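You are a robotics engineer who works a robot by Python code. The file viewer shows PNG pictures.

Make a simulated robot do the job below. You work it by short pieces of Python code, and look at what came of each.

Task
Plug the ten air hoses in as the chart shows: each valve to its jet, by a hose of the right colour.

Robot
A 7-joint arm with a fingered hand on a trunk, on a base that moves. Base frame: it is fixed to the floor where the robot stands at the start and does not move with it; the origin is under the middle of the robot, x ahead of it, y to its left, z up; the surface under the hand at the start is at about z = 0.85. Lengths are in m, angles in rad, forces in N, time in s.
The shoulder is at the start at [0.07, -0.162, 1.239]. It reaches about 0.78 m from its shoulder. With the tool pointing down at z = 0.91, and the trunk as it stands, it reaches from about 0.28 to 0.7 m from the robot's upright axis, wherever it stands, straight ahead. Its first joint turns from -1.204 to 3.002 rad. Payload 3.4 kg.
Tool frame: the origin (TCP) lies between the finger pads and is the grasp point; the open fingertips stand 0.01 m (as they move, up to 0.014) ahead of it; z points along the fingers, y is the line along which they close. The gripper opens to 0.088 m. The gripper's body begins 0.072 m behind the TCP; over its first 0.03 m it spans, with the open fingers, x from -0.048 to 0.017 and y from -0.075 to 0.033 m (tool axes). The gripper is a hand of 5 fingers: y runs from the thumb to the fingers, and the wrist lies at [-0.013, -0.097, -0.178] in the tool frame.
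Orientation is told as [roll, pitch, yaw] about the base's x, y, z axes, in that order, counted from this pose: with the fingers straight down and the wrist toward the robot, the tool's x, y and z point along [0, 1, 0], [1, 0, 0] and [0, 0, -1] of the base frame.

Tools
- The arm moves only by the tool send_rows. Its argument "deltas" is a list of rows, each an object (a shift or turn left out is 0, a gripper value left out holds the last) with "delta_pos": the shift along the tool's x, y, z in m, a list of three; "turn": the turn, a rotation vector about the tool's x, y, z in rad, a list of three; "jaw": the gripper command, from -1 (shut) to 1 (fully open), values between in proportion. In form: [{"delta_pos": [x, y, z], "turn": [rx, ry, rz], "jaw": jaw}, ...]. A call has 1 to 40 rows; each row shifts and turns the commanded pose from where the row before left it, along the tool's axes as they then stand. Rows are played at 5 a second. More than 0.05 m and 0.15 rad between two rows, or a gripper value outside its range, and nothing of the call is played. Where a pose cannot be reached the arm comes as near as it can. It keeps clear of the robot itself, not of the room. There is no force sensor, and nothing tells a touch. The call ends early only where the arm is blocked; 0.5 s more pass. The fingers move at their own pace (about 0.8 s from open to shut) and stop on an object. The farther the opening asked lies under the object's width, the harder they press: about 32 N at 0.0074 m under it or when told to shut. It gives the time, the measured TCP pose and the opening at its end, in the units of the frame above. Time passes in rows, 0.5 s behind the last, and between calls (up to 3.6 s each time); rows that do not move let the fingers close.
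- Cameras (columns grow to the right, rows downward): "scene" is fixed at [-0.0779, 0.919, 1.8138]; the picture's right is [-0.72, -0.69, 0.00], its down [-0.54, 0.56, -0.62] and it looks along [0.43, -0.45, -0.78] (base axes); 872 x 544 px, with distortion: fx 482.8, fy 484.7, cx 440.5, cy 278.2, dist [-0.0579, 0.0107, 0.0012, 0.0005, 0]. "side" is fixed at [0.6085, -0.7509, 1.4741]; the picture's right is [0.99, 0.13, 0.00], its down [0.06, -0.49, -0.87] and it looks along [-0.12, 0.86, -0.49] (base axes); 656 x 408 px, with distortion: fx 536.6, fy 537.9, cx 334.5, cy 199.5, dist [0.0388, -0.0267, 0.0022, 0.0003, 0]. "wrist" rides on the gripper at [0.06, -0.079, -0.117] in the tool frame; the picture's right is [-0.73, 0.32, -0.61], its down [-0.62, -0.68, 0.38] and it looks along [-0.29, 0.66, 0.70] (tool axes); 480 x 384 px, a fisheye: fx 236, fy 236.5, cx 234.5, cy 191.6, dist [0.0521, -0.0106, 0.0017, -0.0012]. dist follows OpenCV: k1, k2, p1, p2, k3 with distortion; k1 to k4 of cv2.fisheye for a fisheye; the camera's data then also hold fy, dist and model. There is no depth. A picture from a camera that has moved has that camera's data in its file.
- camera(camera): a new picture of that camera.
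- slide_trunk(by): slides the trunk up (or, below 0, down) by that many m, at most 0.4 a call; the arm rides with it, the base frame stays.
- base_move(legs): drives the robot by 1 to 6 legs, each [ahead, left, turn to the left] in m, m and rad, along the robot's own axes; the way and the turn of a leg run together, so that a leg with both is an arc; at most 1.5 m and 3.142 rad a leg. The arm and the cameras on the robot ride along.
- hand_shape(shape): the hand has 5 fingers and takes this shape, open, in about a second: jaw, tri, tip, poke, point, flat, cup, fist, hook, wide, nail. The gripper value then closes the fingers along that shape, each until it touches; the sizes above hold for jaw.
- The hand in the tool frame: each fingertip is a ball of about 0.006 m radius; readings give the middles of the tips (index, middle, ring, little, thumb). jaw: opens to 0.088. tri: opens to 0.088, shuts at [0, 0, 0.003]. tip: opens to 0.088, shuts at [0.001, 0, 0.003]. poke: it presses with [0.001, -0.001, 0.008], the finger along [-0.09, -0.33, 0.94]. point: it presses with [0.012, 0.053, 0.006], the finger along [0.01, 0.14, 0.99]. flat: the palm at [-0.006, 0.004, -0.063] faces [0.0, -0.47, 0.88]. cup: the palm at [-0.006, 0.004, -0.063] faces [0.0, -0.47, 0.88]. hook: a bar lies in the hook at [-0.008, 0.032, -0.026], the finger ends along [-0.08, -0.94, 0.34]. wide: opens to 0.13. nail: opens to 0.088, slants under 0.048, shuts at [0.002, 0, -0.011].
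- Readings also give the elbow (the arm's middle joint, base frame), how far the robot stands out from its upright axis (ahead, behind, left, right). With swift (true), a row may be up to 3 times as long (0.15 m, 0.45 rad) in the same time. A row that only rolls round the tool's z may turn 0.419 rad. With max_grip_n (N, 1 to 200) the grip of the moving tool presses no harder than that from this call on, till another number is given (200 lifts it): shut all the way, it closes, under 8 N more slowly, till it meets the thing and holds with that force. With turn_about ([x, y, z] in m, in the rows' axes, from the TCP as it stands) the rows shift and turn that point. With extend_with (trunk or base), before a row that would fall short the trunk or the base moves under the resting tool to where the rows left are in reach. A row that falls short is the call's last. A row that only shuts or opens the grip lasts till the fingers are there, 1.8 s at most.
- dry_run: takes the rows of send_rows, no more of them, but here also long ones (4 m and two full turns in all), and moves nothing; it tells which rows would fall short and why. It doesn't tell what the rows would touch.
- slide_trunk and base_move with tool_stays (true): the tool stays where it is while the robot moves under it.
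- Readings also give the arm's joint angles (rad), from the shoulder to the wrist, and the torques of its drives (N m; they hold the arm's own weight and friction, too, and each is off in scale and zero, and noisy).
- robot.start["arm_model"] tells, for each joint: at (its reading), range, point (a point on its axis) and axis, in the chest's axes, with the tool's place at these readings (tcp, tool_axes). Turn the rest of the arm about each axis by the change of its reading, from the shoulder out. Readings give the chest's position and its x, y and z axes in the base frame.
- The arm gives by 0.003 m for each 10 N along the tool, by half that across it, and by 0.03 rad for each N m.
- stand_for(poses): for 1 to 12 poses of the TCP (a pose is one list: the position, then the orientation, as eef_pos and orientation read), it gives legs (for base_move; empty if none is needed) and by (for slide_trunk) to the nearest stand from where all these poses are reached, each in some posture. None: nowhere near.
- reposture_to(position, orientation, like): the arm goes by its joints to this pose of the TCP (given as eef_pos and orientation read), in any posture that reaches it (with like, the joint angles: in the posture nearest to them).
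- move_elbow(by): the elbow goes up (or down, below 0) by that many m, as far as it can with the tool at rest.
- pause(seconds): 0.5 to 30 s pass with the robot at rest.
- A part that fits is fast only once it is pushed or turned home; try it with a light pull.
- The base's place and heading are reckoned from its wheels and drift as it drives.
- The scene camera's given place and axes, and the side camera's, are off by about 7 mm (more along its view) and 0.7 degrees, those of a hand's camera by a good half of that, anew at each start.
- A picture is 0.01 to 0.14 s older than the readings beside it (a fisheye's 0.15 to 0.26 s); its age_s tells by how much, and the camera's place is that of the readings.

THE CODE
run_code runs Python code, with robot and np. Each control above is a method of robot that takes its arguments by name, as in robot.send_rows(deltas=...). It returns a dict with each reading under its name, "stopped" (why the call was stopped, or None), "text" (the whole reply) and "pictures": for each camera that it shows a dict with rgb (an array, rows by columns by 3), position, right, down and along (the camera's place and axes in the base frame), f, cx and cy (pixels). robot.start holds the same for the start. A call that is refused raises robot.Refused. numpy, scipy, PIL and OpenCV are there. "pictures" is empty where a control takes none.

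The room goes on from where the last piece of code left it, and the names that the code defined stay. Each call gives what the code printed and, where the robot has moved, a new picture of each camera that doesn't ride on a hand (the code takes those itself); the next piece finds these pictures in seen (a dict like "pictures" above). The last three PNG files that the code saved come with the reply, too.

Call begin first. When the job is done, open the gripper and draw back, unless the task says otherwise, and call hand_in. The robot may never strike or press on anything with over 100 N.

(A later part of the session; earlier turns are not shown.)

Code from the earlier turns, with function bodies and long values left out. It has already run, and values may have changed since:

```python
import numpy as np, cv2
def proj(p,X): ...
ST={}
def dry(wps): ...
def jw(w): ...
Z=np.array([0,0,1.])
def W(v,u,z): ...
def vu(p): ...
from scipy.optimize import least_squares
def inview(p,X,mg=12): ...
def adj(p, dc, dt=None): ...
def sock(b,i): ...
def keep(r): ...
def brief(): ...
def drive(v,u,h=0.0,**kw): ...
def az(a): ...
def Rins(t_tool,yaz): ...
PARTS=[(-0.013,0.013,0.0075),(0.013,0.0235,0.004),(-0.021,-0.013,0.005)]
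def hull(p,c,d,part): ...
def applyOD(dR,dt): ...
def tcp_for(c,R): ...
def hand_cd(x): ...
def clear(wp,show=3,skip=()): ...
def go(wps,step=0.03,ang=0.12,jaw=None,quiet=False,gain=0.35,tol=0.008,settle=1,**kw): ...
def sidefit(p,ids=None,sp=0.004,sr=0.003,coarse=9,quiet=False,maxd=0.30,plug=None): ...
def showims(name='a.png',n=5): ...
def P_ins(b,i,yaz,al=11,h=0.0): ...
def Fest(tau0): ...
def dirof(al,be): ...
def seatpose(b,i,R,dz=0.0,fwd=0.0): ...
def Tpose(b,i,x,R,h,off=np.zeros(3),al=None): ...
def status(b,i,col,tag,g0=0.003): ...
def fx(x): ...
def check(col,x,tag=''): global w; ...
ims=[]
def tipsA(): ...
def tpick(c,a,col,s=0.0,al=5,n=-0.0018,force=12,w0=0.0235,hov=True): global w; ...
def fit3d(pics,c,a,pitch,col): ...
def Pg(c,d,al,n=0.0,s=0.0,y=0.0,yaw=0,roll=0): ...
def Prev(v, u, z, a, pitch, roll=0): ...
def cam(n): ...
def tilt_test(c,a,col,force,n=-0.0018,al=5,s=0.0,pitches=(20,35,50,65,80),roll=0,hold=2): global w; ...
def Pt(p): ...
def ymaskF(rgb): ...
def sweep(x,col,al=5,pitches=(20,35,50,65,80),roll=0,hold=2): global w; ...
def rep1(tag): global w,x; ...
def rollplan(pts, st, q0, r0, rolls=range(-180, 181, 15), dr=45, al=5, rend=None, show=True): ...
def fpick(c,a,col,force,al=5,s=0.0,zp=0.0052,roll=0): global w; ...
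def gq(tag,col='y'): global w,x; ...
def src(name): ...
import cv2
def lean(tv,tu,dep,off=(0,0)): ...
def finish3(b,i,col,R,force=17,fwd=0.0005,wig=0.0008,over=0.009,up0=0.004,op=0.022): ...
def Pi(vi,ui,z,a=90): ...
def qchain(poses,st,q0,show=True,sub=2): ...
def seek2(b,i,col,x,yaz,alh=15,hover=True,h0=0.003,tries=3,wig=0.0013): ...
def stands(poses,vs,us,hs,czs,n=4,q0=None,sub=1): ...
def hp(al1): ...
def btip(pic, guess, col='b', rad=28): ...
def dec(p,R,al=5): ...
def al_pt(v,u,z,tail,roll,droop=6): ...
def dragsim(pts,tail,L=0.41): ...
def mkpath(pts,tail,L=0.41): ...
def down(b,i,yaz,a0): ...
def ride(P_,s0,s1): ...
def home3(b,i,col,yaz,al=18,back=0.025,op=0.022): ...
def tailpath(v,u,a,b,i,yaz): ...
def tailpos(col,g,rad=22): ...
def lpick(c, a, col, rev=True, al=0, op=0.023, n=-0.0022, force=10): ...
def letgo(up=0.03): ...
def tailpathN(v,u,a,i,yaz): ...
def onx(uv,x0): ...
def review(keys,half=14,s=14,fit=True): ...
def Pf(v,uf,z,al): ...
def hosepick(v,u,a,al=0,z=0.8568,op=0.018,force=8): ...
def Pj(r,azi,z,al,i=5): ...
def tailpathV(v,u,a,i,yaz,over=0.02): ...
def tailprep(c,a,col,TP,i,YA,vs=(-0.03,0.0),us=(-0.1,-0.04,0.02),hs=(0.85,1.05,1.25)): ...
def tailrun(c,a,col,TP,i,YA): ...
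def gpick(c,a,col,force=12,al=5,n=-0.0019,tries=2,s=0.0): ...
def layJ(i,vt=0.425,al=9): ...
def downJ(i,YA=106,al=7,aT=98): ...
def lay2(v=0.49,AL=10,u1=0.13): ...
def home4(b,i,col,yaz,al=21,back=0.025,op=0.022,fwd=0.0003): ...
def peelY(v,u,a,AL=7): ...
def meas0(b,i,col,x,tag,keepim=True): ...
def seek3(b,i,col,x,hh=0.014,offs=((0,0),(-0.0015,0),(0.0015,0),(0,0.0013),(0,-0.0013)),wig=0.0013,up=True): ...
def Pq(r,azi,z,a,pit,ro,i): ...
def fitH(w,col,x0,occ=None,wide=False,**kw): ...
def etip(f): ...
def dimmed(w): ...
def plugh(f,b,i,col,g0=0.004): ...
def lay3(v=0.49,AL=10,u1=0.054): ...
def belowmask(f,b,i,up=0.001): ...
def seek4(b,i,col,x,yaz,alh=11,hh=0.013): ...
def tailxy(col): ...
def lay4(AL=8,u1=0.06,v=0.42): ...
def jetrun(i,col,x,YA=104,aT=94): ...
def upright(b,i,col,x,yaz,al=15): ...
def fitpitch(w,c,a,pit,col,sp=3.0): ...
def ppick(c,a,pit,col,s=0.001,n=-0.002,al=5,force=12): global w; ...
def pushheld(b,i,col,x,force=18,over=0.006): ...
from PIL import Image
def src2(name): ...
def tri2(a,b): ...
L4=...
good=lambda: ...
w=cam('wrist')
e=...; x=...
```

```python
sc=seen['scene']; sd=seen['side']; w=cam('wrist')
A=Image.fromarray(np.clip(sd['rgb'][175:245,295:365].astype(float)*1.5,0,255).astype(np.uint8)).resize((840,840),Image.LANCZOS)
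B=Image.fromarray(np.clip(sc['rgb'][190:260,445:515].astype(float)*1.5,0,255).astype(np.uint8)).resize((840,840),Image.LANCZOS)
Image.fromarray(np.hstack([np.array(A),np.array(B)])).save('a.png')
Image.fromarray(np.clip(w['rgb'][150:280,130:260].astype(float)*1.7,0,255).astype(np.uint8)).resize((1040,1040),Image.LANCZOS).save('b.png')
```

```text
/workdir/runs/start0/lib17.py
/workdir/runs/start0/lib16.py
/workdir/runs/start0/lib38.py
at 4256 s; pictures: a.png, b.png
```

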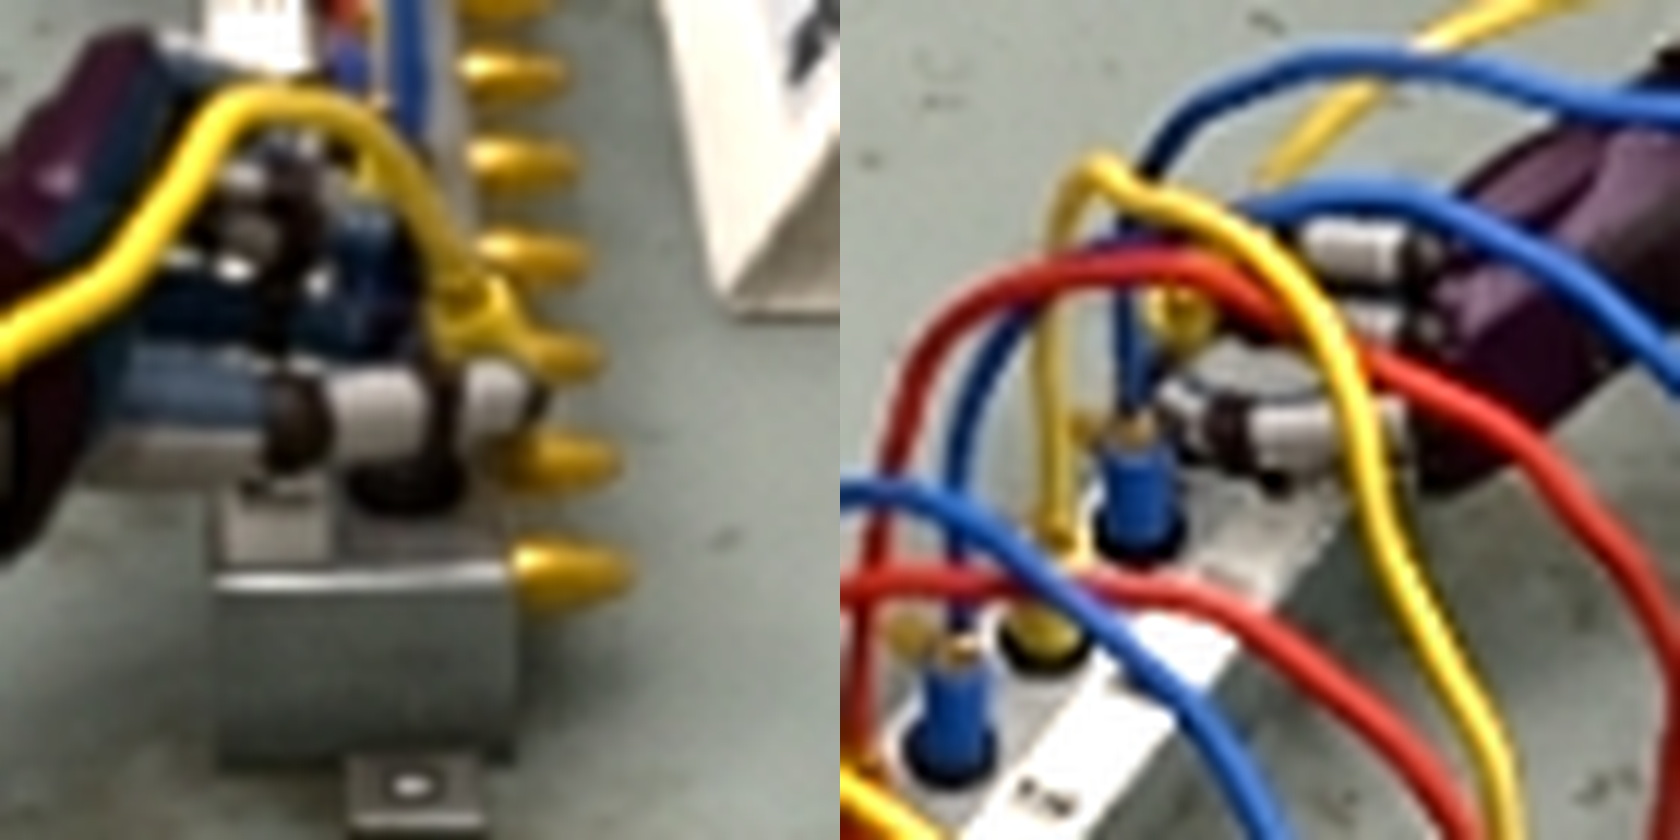

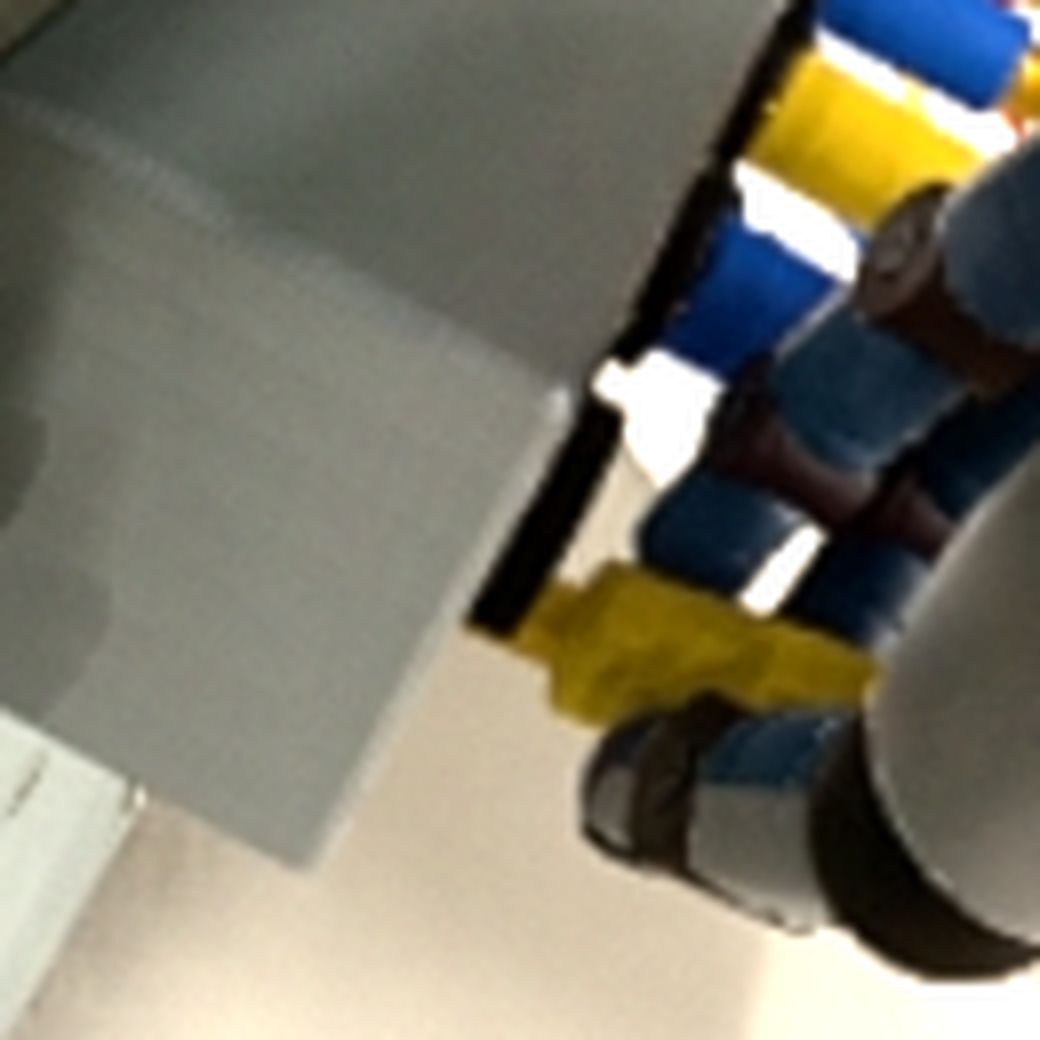

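```python
w=cam('wrist'); sd=cam('side'); sc=cam('scene')
ch,dh=hand_cd(x)
for sp,md in ((0.004,0.24),(0.012,0.24),(0.012,0.35)):
    f=sidefit(w,sp=sp,coarse=6,plug=(ch,dh),maxd=md)
def ov(p,c0,half,s,off=np.zeros(3)):
    im=cv2.resize(np.clip(p['rgb'].astype(float)*1.5,0,255).astype(np.uint8),None,fx=s,fy=s,interpolation=cv2.INTER_CUBIC)
    T=lambda uv: np.round(((uv+0.5)*s-0.5)*16).astype(np.int32)
    for i in (7,8,9): cv2.polylines(im,[T(hull(p,sock(1,i),Z,(-0.005,0,0.010)))],True,(0,255,255),1,cv2.LINE_AA,4)
    for part in PARTS: cv2.polylines(im,[T(hull(p,w['tp']+off+w['tR']@ch,w['tR']@dh,part))],True,(0,255,0),1,cv2.LINE_AA,4)
    for t in w['tips'][[0,1,4]]:
        P=w['tp']+off+w['tR']@t; uv=proj(p,P[None])[0]; r=0.006*p['f']/np.linalg.norm(P-p['position'])
        cv2.circle(im,tuple(T(uv)),int(r*s*16),(255,0,255),1,cv2.LINE_AA,4)
    return im[(c0[1]-half)*s:(c0[1]+half)*s,(c0[0]-half)*s:(c0[0]+half)*s]
Image.fromarray(np.hstack([ov(sd,(330,208),25,16),ov(sc,(478,224),25,16)])).save('a.png')
im=cv2.resize(np.clip(w['rgb'].astype(float)*1.5,0,255).astype(np.uint8),None,fx=4,fy=4,interpolation=cv2.INTER_CUBIC)
T=lambda uv: np.round(((uv+0.5)*4-0.5)*16).astype(np.int32)
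def seg(a,b): cv2.polylines(im,[T(proj(w,np.array([W(*(np.array(a)+(np.array(b)-np.array(a))*t)) for t in np.linspace(0,1,30)])))],False,(255,0,0),1,cv2.LINE_AA,4)
for v0,v1 in ((0.472,0.520),(0.312,0.360)):
    for z in (0.8503,0.89):
        seg((v0,0.088,z),(v1,0.088,z)); seg((v0,0.088,z),(v0,0.488,z)); seg((v1,0.088,z),(v1,0.488,z))
    for vv in (v0,v1):
        for uu in (0.088,0.488): seg((vv,uu,0.8503),(vv,uu,0.89))
for b in (0,1):
    for i in range(10):
        if inview(w,sock(b,i),0): cv2.polylines(im,[T(hull(w,sock(b,i),Z,(-0.005,0,0.010)))],True,(0,255,255),1,cv2.LINE_AA,4)
Image.fromarray(im[0:1150,300:1500]).save('b.png')
```

```text
sidefit n 30 good 26 shift [ 1.  -0.2 -0.3] rot [ 1.3  2.5 -0.9] sd [0.4 0.7 0.3] bias 0.19
sidefit n 30 good 26 shift [ 1.1 -0.2 -0.3] rot [ 1.4  2.5 -0.8] sd [0.4 0.7 0.3] bias 0.19
sidefit n 77 good 61 shift [-0.8 -2.4 -0.3] rot [  1.2   2.8 -15.9] sd [0.5 0.7 0.3] bias 0.24
at 4256 s; pictures: a.png, b.png
```

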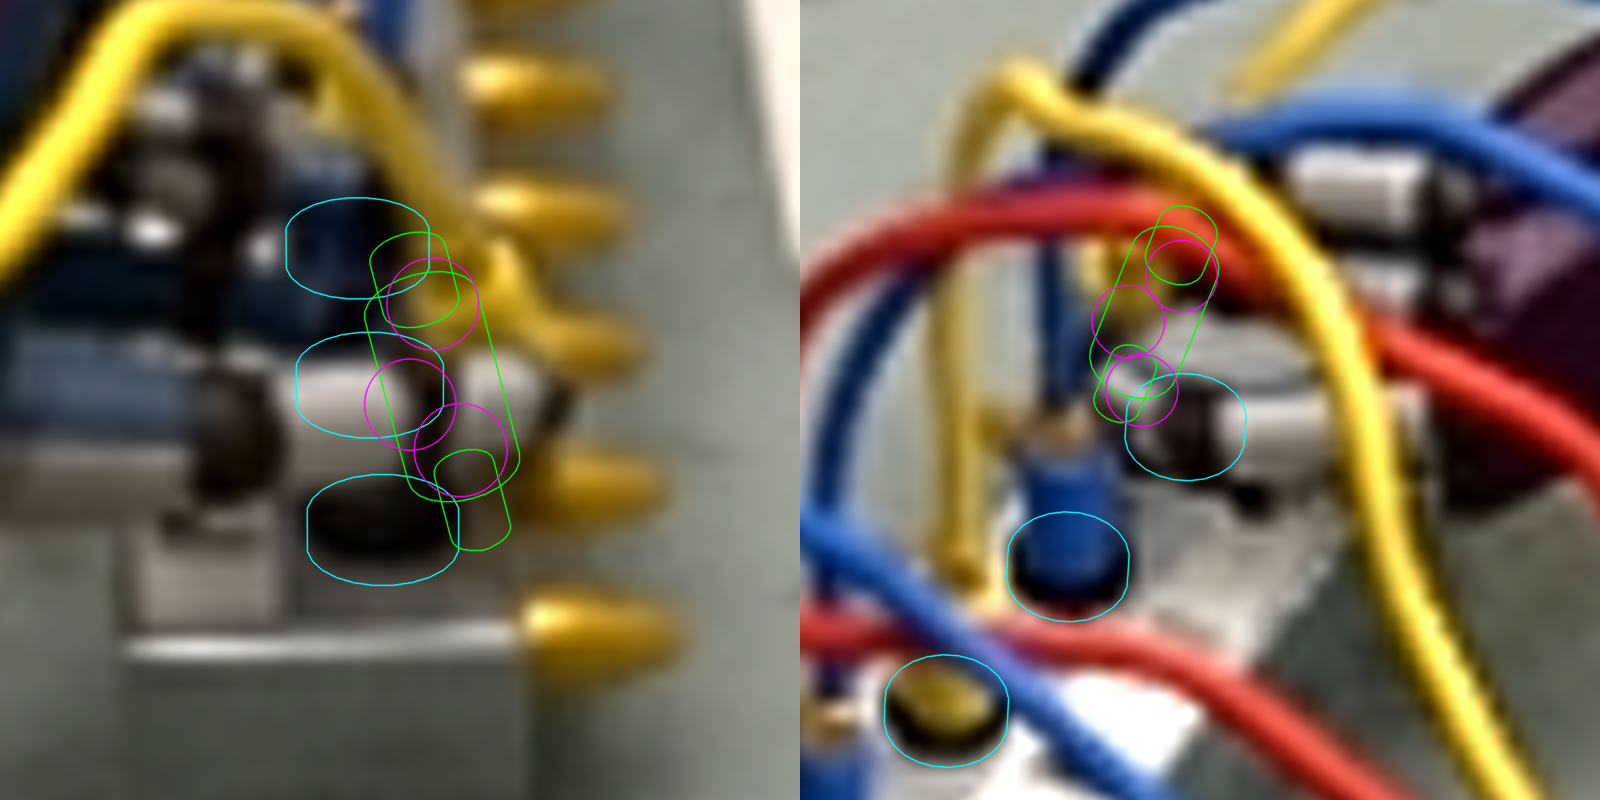

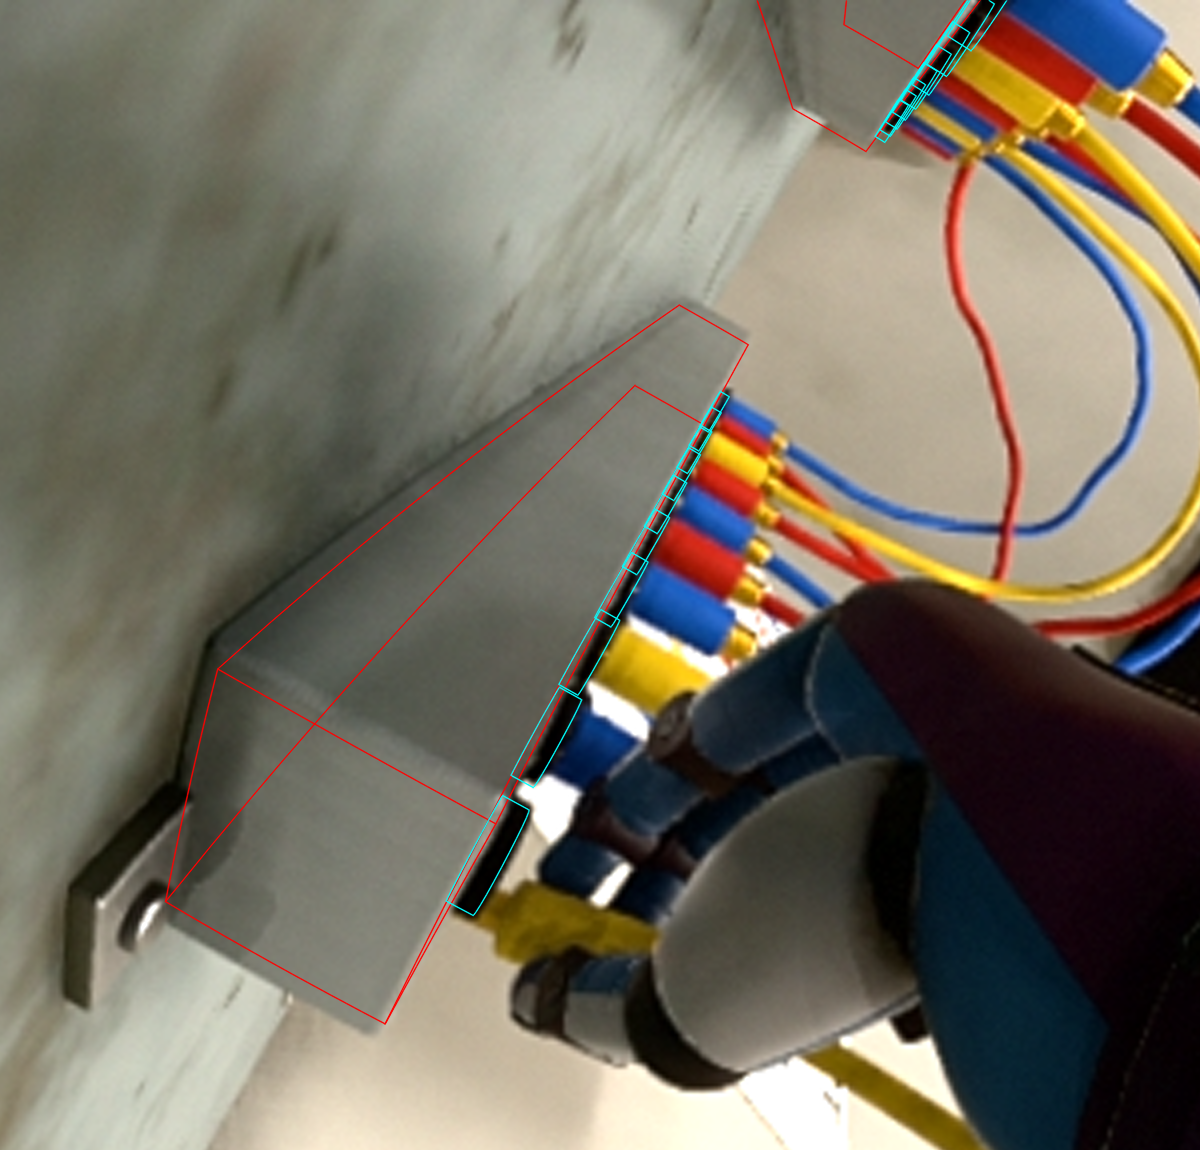

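```python
K=w['tp']+w['tR']@(ch-0.0165*dh)
def dd(p,off): return (proj(p,(K+W(off[0],off[1],0)-W(0,0,0))[None])[0]-proj(p,K[None])[0])*16
s=least_squares(lambda o:np.r_[dd(sd,o)[0]-44,dd(sc,o)-[-47,40]]/10,[0,0],x_scale=0.001); print('fixed cams',s.x*1000,s.fun.round(1))
s=least_squares(lambda o:np.r_[dd(sd,o)[0]-44,dd(sc,o)[0]+47]/10,[0,0],x_scale=0.001); print('fixed cams cols',s.x*1000)
P=np.array([W(0.520,0.088,0.89),W(0.472,0.088,0.8503),W(0.472,0.088,0.89),W(0.472,0.488,0.89),W(0.472,0.488,0.8503),W(0.36,0.488,0.89)])
uv=(np.array([(372,1035),(212,640),(513,795),(750,335),(690,300),(867,148)],float)+[300,0]+0.5)/4-0.5
z6=np.zeros(6)
s=least_squares(lambda y:np.r_[(proj(adj(w,z6,y),P)-uv).ravel()/1.0,y[2]/0.001,y[3:]/0.01],z6,x_scale=0.001); print('corners',(vu(s.x[:3])*1000).round(1),(vu(s.x[3:])*1000).round(1),s.fun.round(1))
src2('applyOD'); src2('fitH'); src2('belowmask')
```

```text
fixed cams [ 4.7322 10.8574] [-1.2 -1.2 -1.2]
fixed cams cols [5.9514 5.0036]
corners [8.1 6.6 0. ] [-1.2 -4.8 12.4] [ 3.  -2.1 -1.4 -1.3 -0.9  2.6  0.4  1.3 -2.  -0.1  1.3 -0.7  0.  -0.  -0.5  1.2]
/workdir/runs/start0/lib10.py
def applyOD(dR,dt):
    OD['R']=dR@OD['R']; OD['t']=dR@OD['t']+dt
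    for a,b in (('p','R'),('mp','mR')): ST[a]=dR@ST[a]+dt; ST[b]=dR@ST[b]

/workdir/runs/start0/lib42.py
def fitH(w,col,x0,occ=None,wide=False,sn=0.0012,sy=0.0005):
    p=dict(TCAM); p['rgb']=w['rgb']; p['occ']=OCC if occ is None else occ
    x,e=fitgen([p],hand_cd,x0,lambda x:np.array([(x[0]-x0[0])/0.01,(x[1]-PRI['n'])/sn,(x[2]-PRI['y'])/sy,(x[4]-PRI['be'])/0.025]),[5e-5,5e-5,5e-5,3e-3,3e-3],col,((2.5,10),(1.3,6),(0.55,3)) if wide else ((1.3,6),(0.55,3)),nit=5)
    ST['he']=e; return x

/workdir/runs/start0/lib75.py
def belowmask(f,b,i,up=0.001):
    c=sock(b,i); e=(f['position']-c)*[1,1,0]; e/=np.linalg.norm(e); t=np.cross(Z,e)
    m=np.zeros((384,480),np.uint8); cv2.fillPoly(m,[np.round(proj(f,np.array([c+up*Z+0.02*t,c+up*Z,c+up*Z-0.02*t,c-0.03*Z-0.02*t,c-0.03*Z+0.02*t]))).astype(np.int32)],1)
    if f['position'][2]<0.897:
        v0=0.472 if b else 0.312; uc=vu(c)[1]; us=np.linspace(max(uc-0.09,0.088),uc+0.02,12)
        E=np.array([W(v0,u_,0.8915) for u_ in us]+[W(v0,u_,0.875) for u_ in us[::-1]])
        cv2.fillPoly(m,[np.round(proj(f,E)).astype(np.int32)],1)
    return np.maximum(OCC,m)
at 4256 s; pictures: none, as the robot has not moved
```

```python
applyOD(np.eye(3),W(0.0062,0.0068,0)-W(0,0,0))
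ims.clear()
def meas1(b,i,col,x,tag,keepim=True,g=0.8):
    w=cam('wrist'); f=sidefit(w,ids=[(b,i)],sp=0.0015,sr=0.0005,coarse=2,quiet=True,plug=hand_cd(x))
    ray=(sock(b,i)-w['position'])*[1,1,0]; ray/=np.linalg.norm(ray); ST['ray']=ray; sv=np.cross(Z,ray); ds=f['dx'][:3]@sv
    if f['fit'][1]>=4 and abs(ds)<0.003: applyOD(np.eye(3),g*ds*sv)
    print('   side corr %.1f'%(ds*1000),f['fit'][:2]); return meas0(b,i,col,x,tag,keepim)
R=ST['R']
go([(ST['p']+0.005*Z,R),(ST['p']+0.011*Z,R)],step=0.004,quiet=True,gain=0,settle=2); ST['tau0']=np.array(ST['r']['joint torques'])
xx=x.copy(); xx[3]-=0.1; x=fitH(cam('wrist'),'y',xx,wide=True); print(fx(x),ST['he'],tipsA()[[0,1,4]].tolist())
if ST['he']<0.3:
    R=Rins(dirof(float(np.clip(x[3],np.radians(12),np.radians(24))),0.7*x[4]),104)
    go([Tpose(1,9,x,R,0.007)],step=0.006,ang=0.05,quiet=True,gain=0,settle=3)
    x=fitH(cam('wrist'),'y',x,wide=True)
    x,e=meas1(1,9,'y',x,'hover'); print(vu(e+sock(1,9))-vu(sock(1,9)))
w=cam('wrist'); sd=cam('side'); sc=cam('scene'); ch,dh=hand_cd(x)
Image.fromarray(np.hstack([ov(sd,(330,208),25,16),ov(sc,(478,224),25,16)])).save('b.png'); showims('a.png'); print(brief(),tipsA()[[0,1,4]].tolist())
```

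```text
[-1.  -0.2 -0.5] [33.3 -2.1] 0.13363930936456184 [[8.1, 8.8, 4.4], [-6.7, 10.1, 3.4], [-0.6, -12.0, 2.6]]
   side corr -0.1 (15, 14)
   hover [-0.8 -0.1 -0.5] [33.1 -2. ] r0.13 ray 0.0 side -0.1 z 7.2 tilt [9. 2.] F [-2. -1.  1.]
[ 0.0001 -0.      0.0072]
t4258 vuz[0.4989, 0.116, 0.9282] w0.0074 q[0.16, 0.35, -0.6, 1.13, -2.23, -0.18, 1.4] elb[0.24, -0.2, 1.15] base[-0.02, -0.083, 0.648] cz1.440  [[8.1, 8.8, 4.4], [-7.5, 10.5, 3.0], [0.7, -12.1, 3.3]]
at 4259 s; pictures: scene, side, b.png, a.png
```

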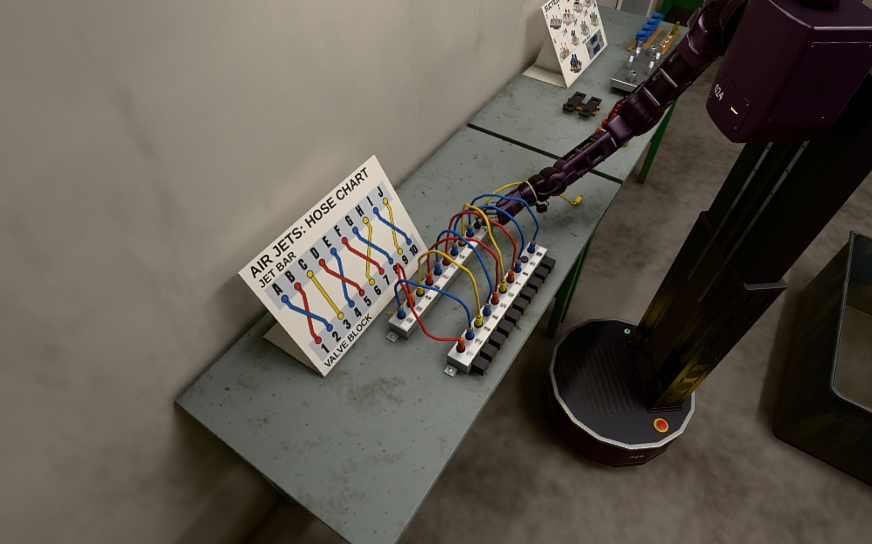

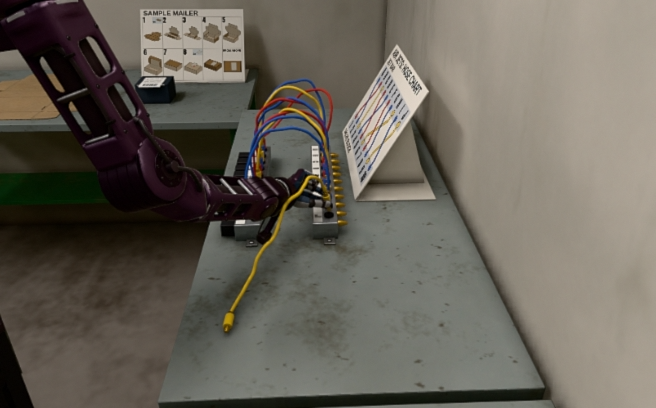

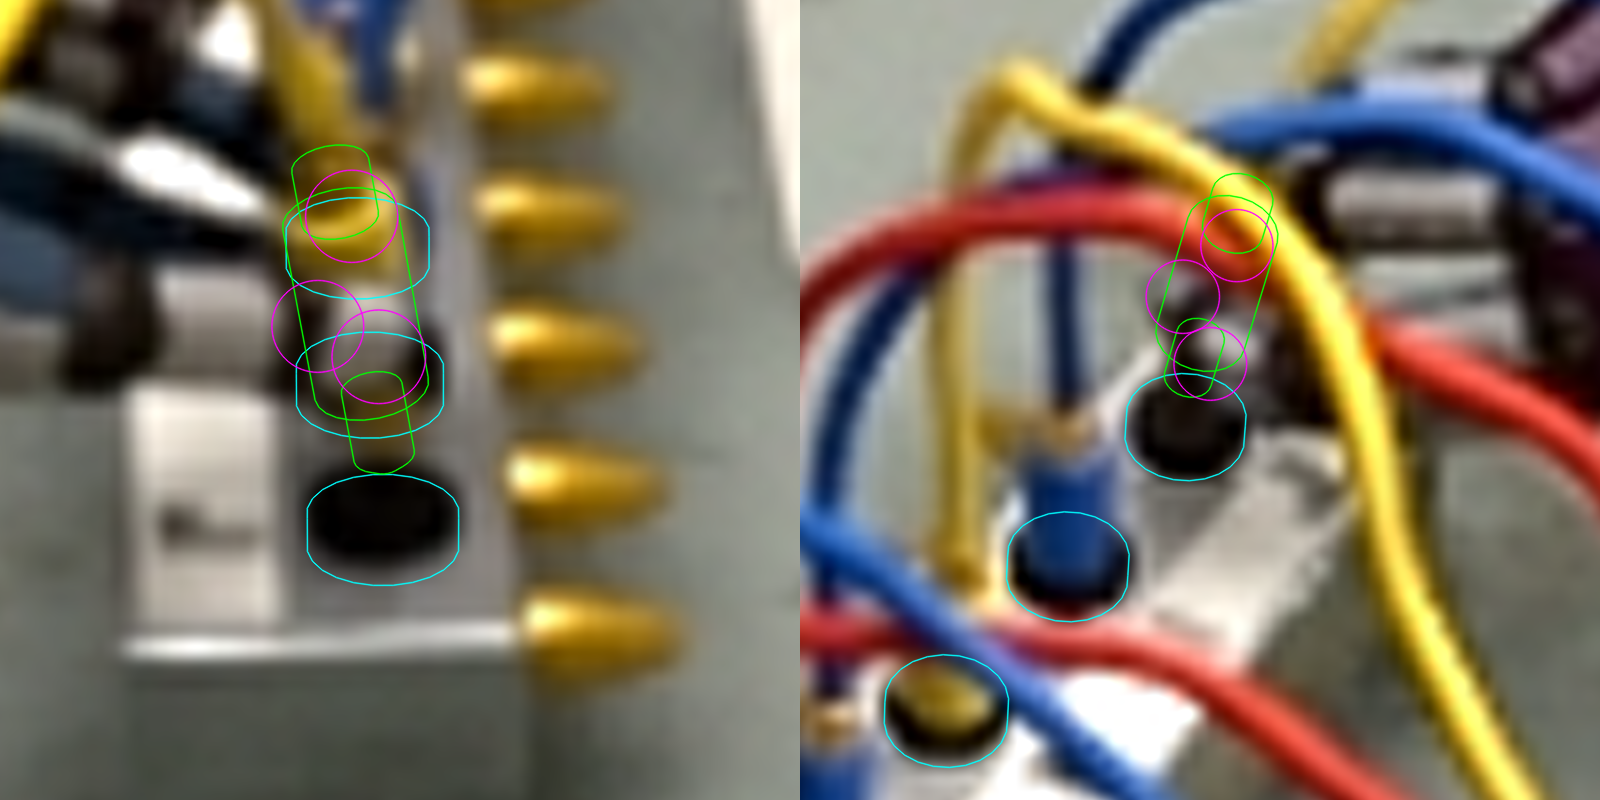

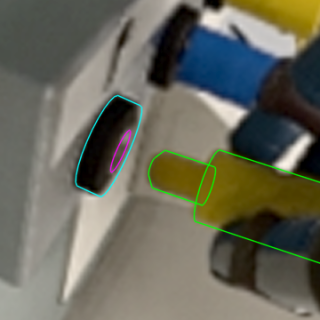

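```python
ims.clear()
R=Rins(dirof(np.radians(29),0.7*x[4]),104)
go([Tpose(1,9,x,R,0.0035,off=-0.0006*ST['ray'])],step=0.004,ang=0.04,quiet=True,gain=0,settle=3)
x,e=meas1(1,9,'y',x,'low'); ST['tau0']=np.array(ST['r']['joint torques']); x0_=x.copy()
if ST['he']<0.3 and np.linalg.norm(e[:2])<0.004:
    ptop=ST['p']+0.7*(-0.0006*ST['ray']-e)*[1,1,0]; pd=ptop-(e[2]+0.002)*Z; go([(ptop-0.001*Z,R),(pd,R)],step=0.003,quiet=True,gain=0,settle=0)
    for k in range(4):
        pd=pd-0.0013*Z; go([(pd+0.001*az(t),R) for t in np.arange(5)*(80 if k%2==0 else -80)+200]+[(pd,R)],step=0.005,quiet=True,gain=0,settle=2); x,e=meas0(1,9,'y',x,'in')
        if e[2]<-0.005 or Fest(ST['tau0'])[2]<-6 or x[0]<x0_[0]-0.0025 or ST['he']>0.33: break
w=cam('wrist'); sd=cam('side'); sc=cam('scene'); ch,dh=hand_cd(x)
Image.fromarray(np.hstack([ov(sd,(330,208),25,16),ov(sc,(478,224),25,16)])).save('b.png'); showims('a.png'); print(brief(),tipsA()[[0,1,4]].tolist())
```

```text
side corr 0.6 (17, 16)
   low [-0.9 -0.2 -0.5] [34.9 -1.4] r0.13 ray -1.9 side -0.5 z 3.5 tilt [6. 2.] F [-2. -1.  2.]
   in [-0.9 -0.2 -0.6] [33.2 -2.2] r0.13 ray -2.2 side -0.5 z -2.3 tilt [4. 0.] F [ 1.  1. -2.]
   in [-1.1 -0.2 -0.6] [33.2 -2.2] r0.13 ray -1.6 side 0.3 z -3.7 tilt [4. 0.] F [-0. -0. -2.]
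   in [-1.7 -0.5 -0.5] [35.6 -2.3] r0.11 ray -1.5 side 0.3 z -3.7 tilt [7. 1.] F [ 0. -1. -4.]
   in [-1.3 -0.5 -0.5] [34.5 -2.3] r0.11 ray -1.7 side 0.1 z -4.5 tilt [6. 1.] F [ 1. -0. -4.]
t4268 vuz[0.4984, 0.1158, 0.9163] w0.0078 q[0.19, 0.36, -0.62, 1.1, -2.16, -0.12, 1.41] elb[0.25, -0.2, 1.15] base[-0.02, -0.083, 0.648] cz1.439  [[8.1, 8.8, 4.4], [-7.5, 10.5, 3.0], [1.0, -12.5, 2.6]]
at 4268 s; pictures: scene, side, b.png, a.png
```

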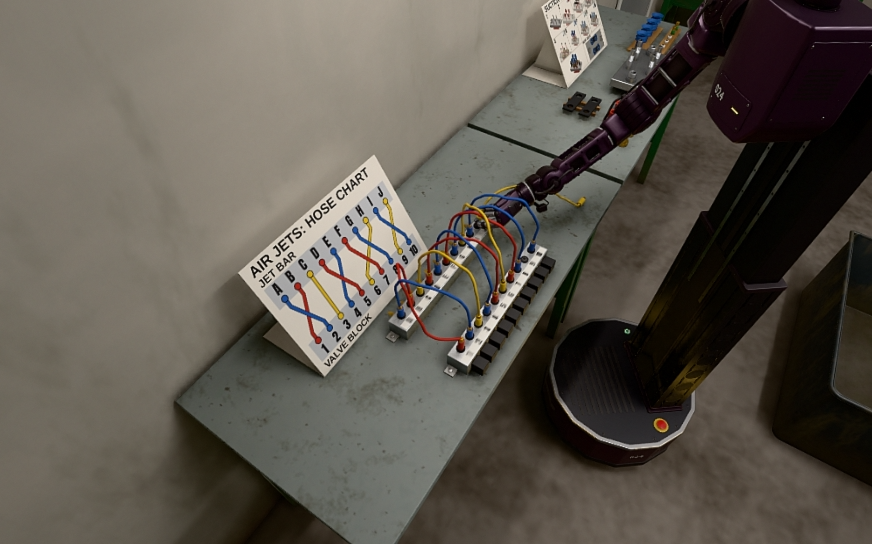

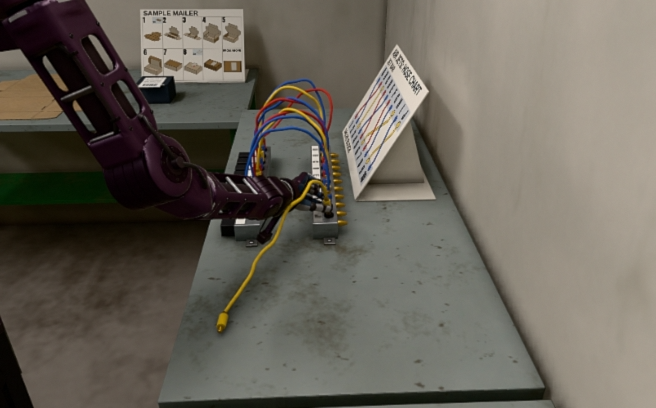

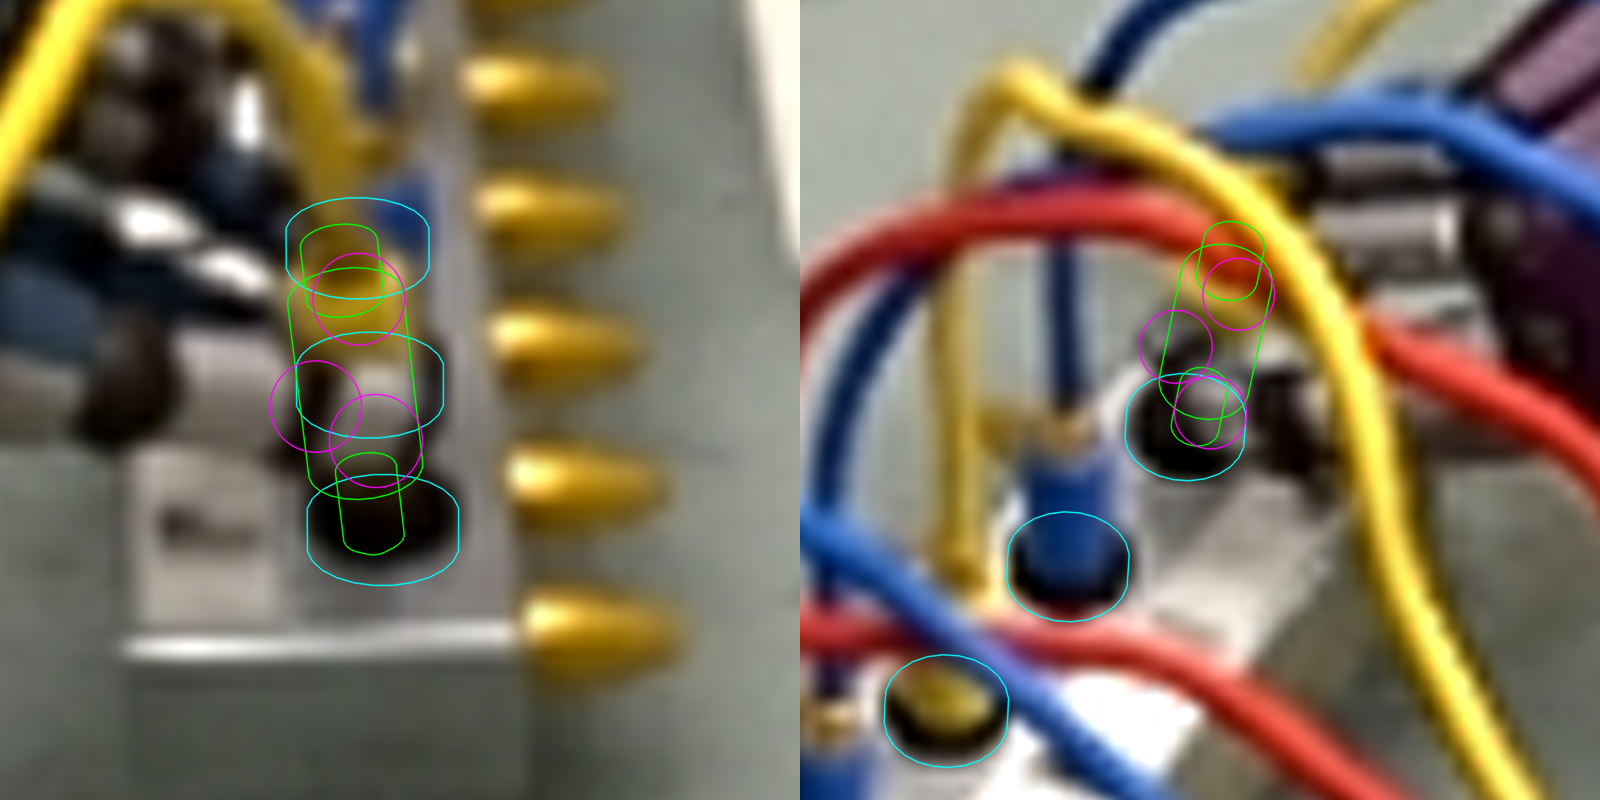

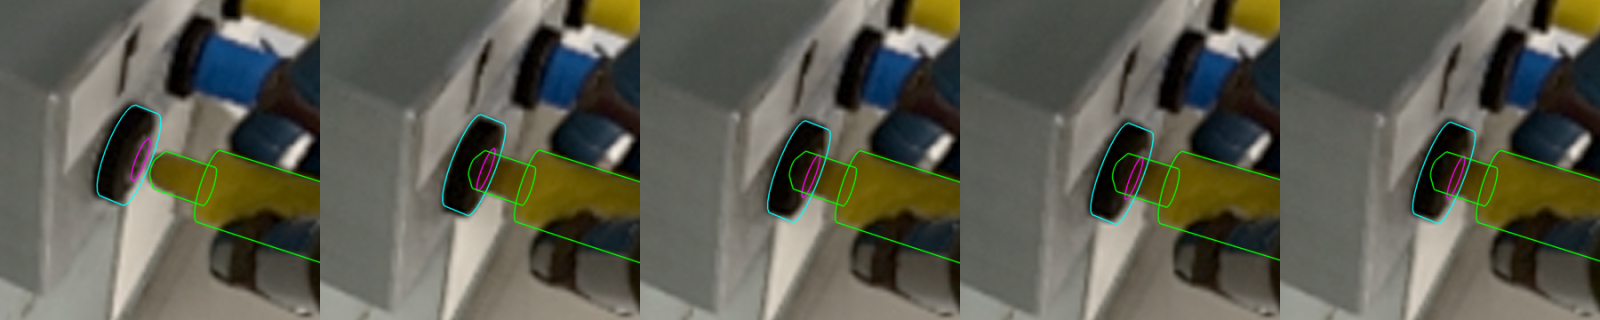

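```python
ims.clear()
applyOD(np.eye(3),-0.7*e*[1,1,0])
for k in range(2):
    ch,dh=hand_cd(x); dw=ST['R']@dh; sh=0.023*dw*[1,1,0]; R=ST['R']
    pd=ST['p']+0.9*sh-0.0005*Z
    go([(pd,R)]+[(pd+0.0008*az(t),R) for t in (0,120,240,0)]+[(pd,R)],step=0.003,quiet=True,gain=0,settle=3)
    x,e=meas0(1,9,'y',x,'str')
    if ST['he']>0.3 or Fest(ST['tau0'])[2]<-7 or np.linalg.norm((ST['R']@hand_cd(x)[1])[:2])<0.04: break
r_=status(1,9,'y','held',0.007)
showims('a.png'); print(brief(),tipsA()[[0,1,4]].tolist())
```

```text
str [-1.  -0.6 -0.5] [30.8 -2.2] r0.12 ray -0.9 side -0.4 z -5.0 tilt [ 2. -0.] F [ 2. -0. -4.]
   held t4269.8 gap 6.1 r0.12 brass 181 rel [-1.4  1.   1.6] F [ 2. -0. -4.] [[8.1, 8.8, 4.4], [1.0, -12.5, 2.6]] 46
t4270 vuz[0.5004, 0.1158, 0.9159] w0.0078 q[0.2, 0.37, -0.64, 1.09, -2.15, -0.13, 1.43] elb[0.25, -0.19, 1.16] base[-0.019, -0.082, 0.648] cz1.439  [[8.1, 8.8, 4.4], [-7.5, 10.5, 3.0], [1.0, -12.5, 2.6]]
at 4270 s; pictures: scene, side, a.png
```

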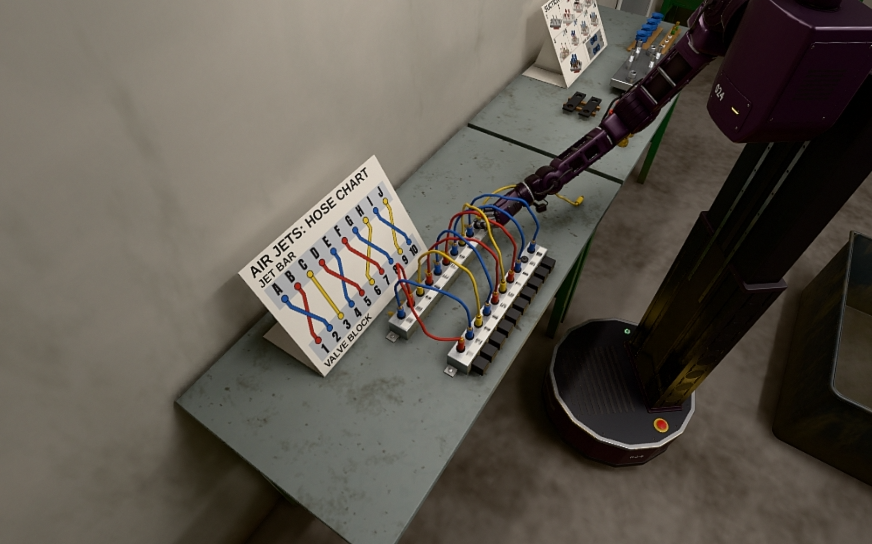

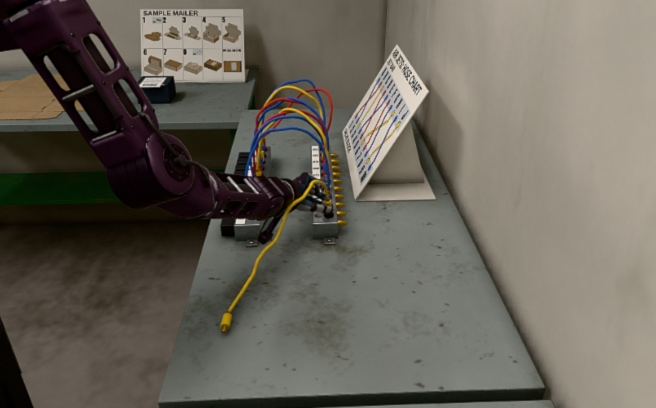

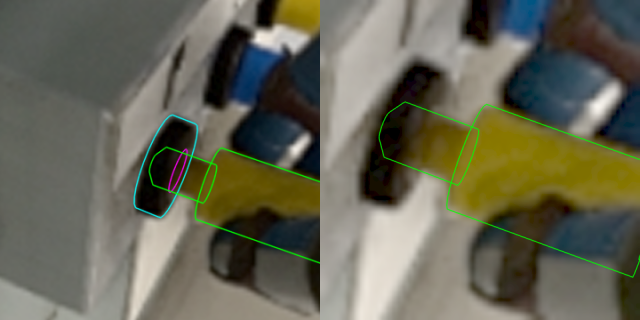

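```python
ims.clear()
ch,dh=hand_cd(x); cW=ST['p']+ST['R']@ch; print('centre',vu(cW).round(4),vu(sock(1,9)))
cW=0.5*(cW+np.r_[sock(1,9)[:2],cW[2]])
keep(robot.send_rows(deltas=[{'jaw':jw(v_)} for v_ in (0.013,0.0185)]+[{}]))
R=Rins(dirof(np.radians(20),0),105); zh=R[:,2]*[1,1,0]; zh/=np.linalg.norm(zh)
tg=(tcp_for(cW+0.0035*Z+0.0012*zh,R),R); clear([(ST['p'],ST['R']),tg],3)
go([tg],step=0.003,ang=0.04,quiet=True,gain=0,settle=3)
g,f,good,rel=status(1,9,'y','open',0.006)
if g<0.0085 and abs(rel[1])<0.004 and abs(rel[2])<0.004:
    keep(robot.send_rows(deltas=[{'jaw':-1},{'jaw':-1},{}],max_grip_n=8)); print(tipsA()[[0,1,4]].tolist(),ST['r']['grip_width'])
    g=pushheld(1,9,'y',x,over=0.008)
showims('a.png'); print(brief(),tipsA()[[0,1,4]].tolist())
```

```text
centre [0.5046 0.1178 0.9122] [0.5041 0.1163 0.8947]
clear [('plug1_8', 9, 'idip', '0/2'), ('jsock', 18, 'idip', '0/2'), ('jet', 20, 'thip', '0/2')]
   open t4273.1 gap 6.5 r0.16 brass 160 rel [1.7 2.  1.5] F [-0.  0. -0.] [[8.8, 16.3, 3.7], [1.5, -16.4, 2.9]] 47
[[7.4, 10.9, 4.5], [-6.7, 10.3, 2.5], [0.6, -12.7, 2.9]] 0.0069
   start t4274.5 gap 6.5 r0.17 brass 150 rel [1.7 1.8 1.7] F [0. 0. 0.] [[7.4, 10.9, 4.5], [0.6, -12.7, 2.9]] 51
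   push lag 5.4 t4277.3 gap 6.0 r0.30 brass 152 rel [-4.2  1.  -4.2] F [ -2.  -3. -15.] [[6.7, 10.1, 4.1], [-7.3, -8.8, 0.5]] 57
   more lag 5.4 t4280.0 gap 5.9 r0.24 brass 173 rel [-4.   1.8 -7.2] F [ -6.  -4. -11.] [[7.6, 10.6, 3.9], [-1.3, -9.0, 2.2]] 47
t4282 vuz[0.5067, 0.1162, 0.9094] w0.0051 q[0.25, 0.34, -0.75, 0.92, -2.34, -0.37, 1.56] elb[0.26, -0.18, 1.15] base[-0.019, -0.082, 0.648] cz1.438  [[7.6, 10.6, 3.9], [-7.5, 6.7, 3.6], [-1.3, -9.0, 2.2]]
at 4282 s; pictures: scene, side, a.png
```

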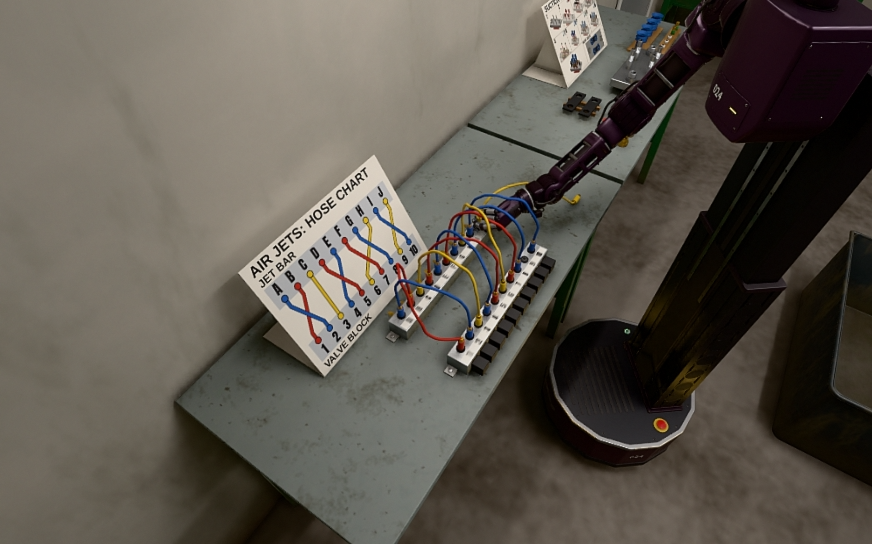

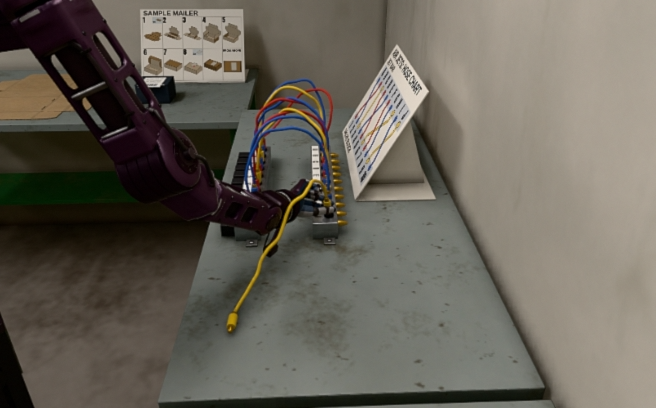

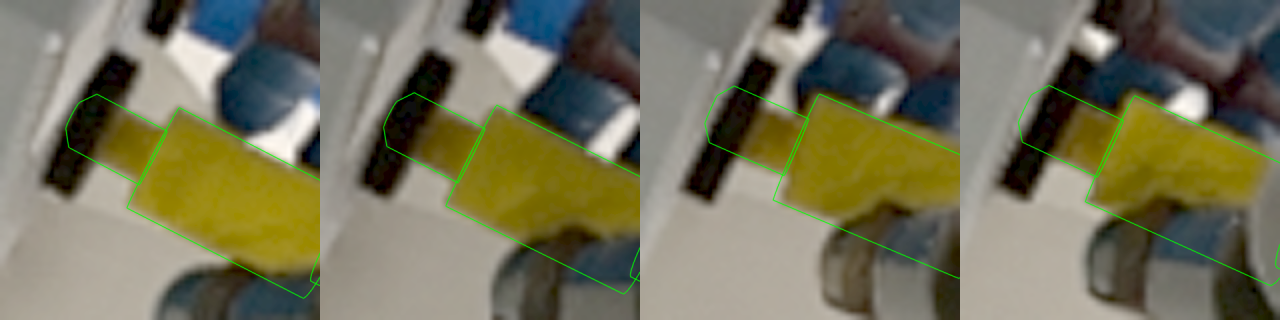

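```python
ims.clear()
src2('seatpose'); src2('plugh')
keep(robot.send_rows(deltas=[{'jaw':jw(v_)} for v_ in (0.010,0.014,0.0195)]+[{}],max_grip_n=12))
R=Rins(dirof(np.radians(18),0),105)
go([seatpose(1,9,R,0.0095,0.0)],step=0.003,ang=0.04,quiet=True,gain=0,settle=3)
g,f,good,rel=status(1,9,'y','open',0.006); print((vu(f['dx'][:3])*1000).round(1),(vu(f['dx'][3:])*1000).round(1))
g,(c_,d_),e_=plugh(f,1,9,'y',0.006); print(vu(c_)-vu(sock(1,9)),np.degrees(vu(d_)[:2]))
w=cam('wrist'); sd=cam('side'); sc=cam('scene'); ch=(c_-f['tp'])@f['tR']; dh=d_@f['tR']
Image.fromarray(np.hstack([ov(sd,(330,208),25,16),ov(sc,(478,224),25,16)])).save('b.png'); showims('a.png'); print(brief(),tipsA()[[0,1,4]].tolist())
```

```text
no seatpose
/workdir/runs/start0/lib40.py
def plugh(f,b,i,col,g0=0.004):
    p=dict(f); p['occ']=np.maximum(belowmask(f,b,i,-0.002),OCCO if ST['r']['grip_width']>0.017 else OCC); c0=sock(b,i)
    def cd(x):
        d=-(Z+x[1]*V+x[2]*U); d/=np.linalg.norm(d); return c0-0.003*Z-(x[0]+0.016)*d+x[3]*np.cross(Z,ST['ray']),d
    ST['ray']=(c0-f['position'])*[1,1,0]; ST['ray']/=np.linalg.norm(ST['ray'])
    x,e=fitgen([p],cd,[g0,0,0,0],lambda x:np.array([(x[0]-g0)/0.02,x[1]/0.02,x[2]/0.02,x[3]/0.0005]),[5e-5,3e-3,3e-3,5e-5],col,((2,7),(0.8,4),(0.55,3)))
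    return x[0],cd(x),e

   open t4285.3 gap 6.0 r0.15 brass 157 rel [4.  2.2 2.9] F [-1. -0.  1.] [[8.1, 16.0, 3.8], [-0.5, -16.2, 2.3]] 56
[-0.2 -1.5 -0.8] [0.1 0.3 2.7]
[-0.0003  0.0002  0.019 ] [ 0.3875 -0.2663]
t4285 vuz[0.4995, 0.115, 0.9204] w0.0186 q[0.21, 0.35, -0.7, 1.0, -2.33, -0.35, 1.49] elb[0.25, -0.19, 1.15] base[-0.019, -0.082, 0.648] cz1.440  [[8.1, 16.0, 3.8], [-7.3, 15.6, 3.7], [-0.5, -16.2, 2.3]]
at 4285 s; pictures: scene, side, b.png, a.png
```

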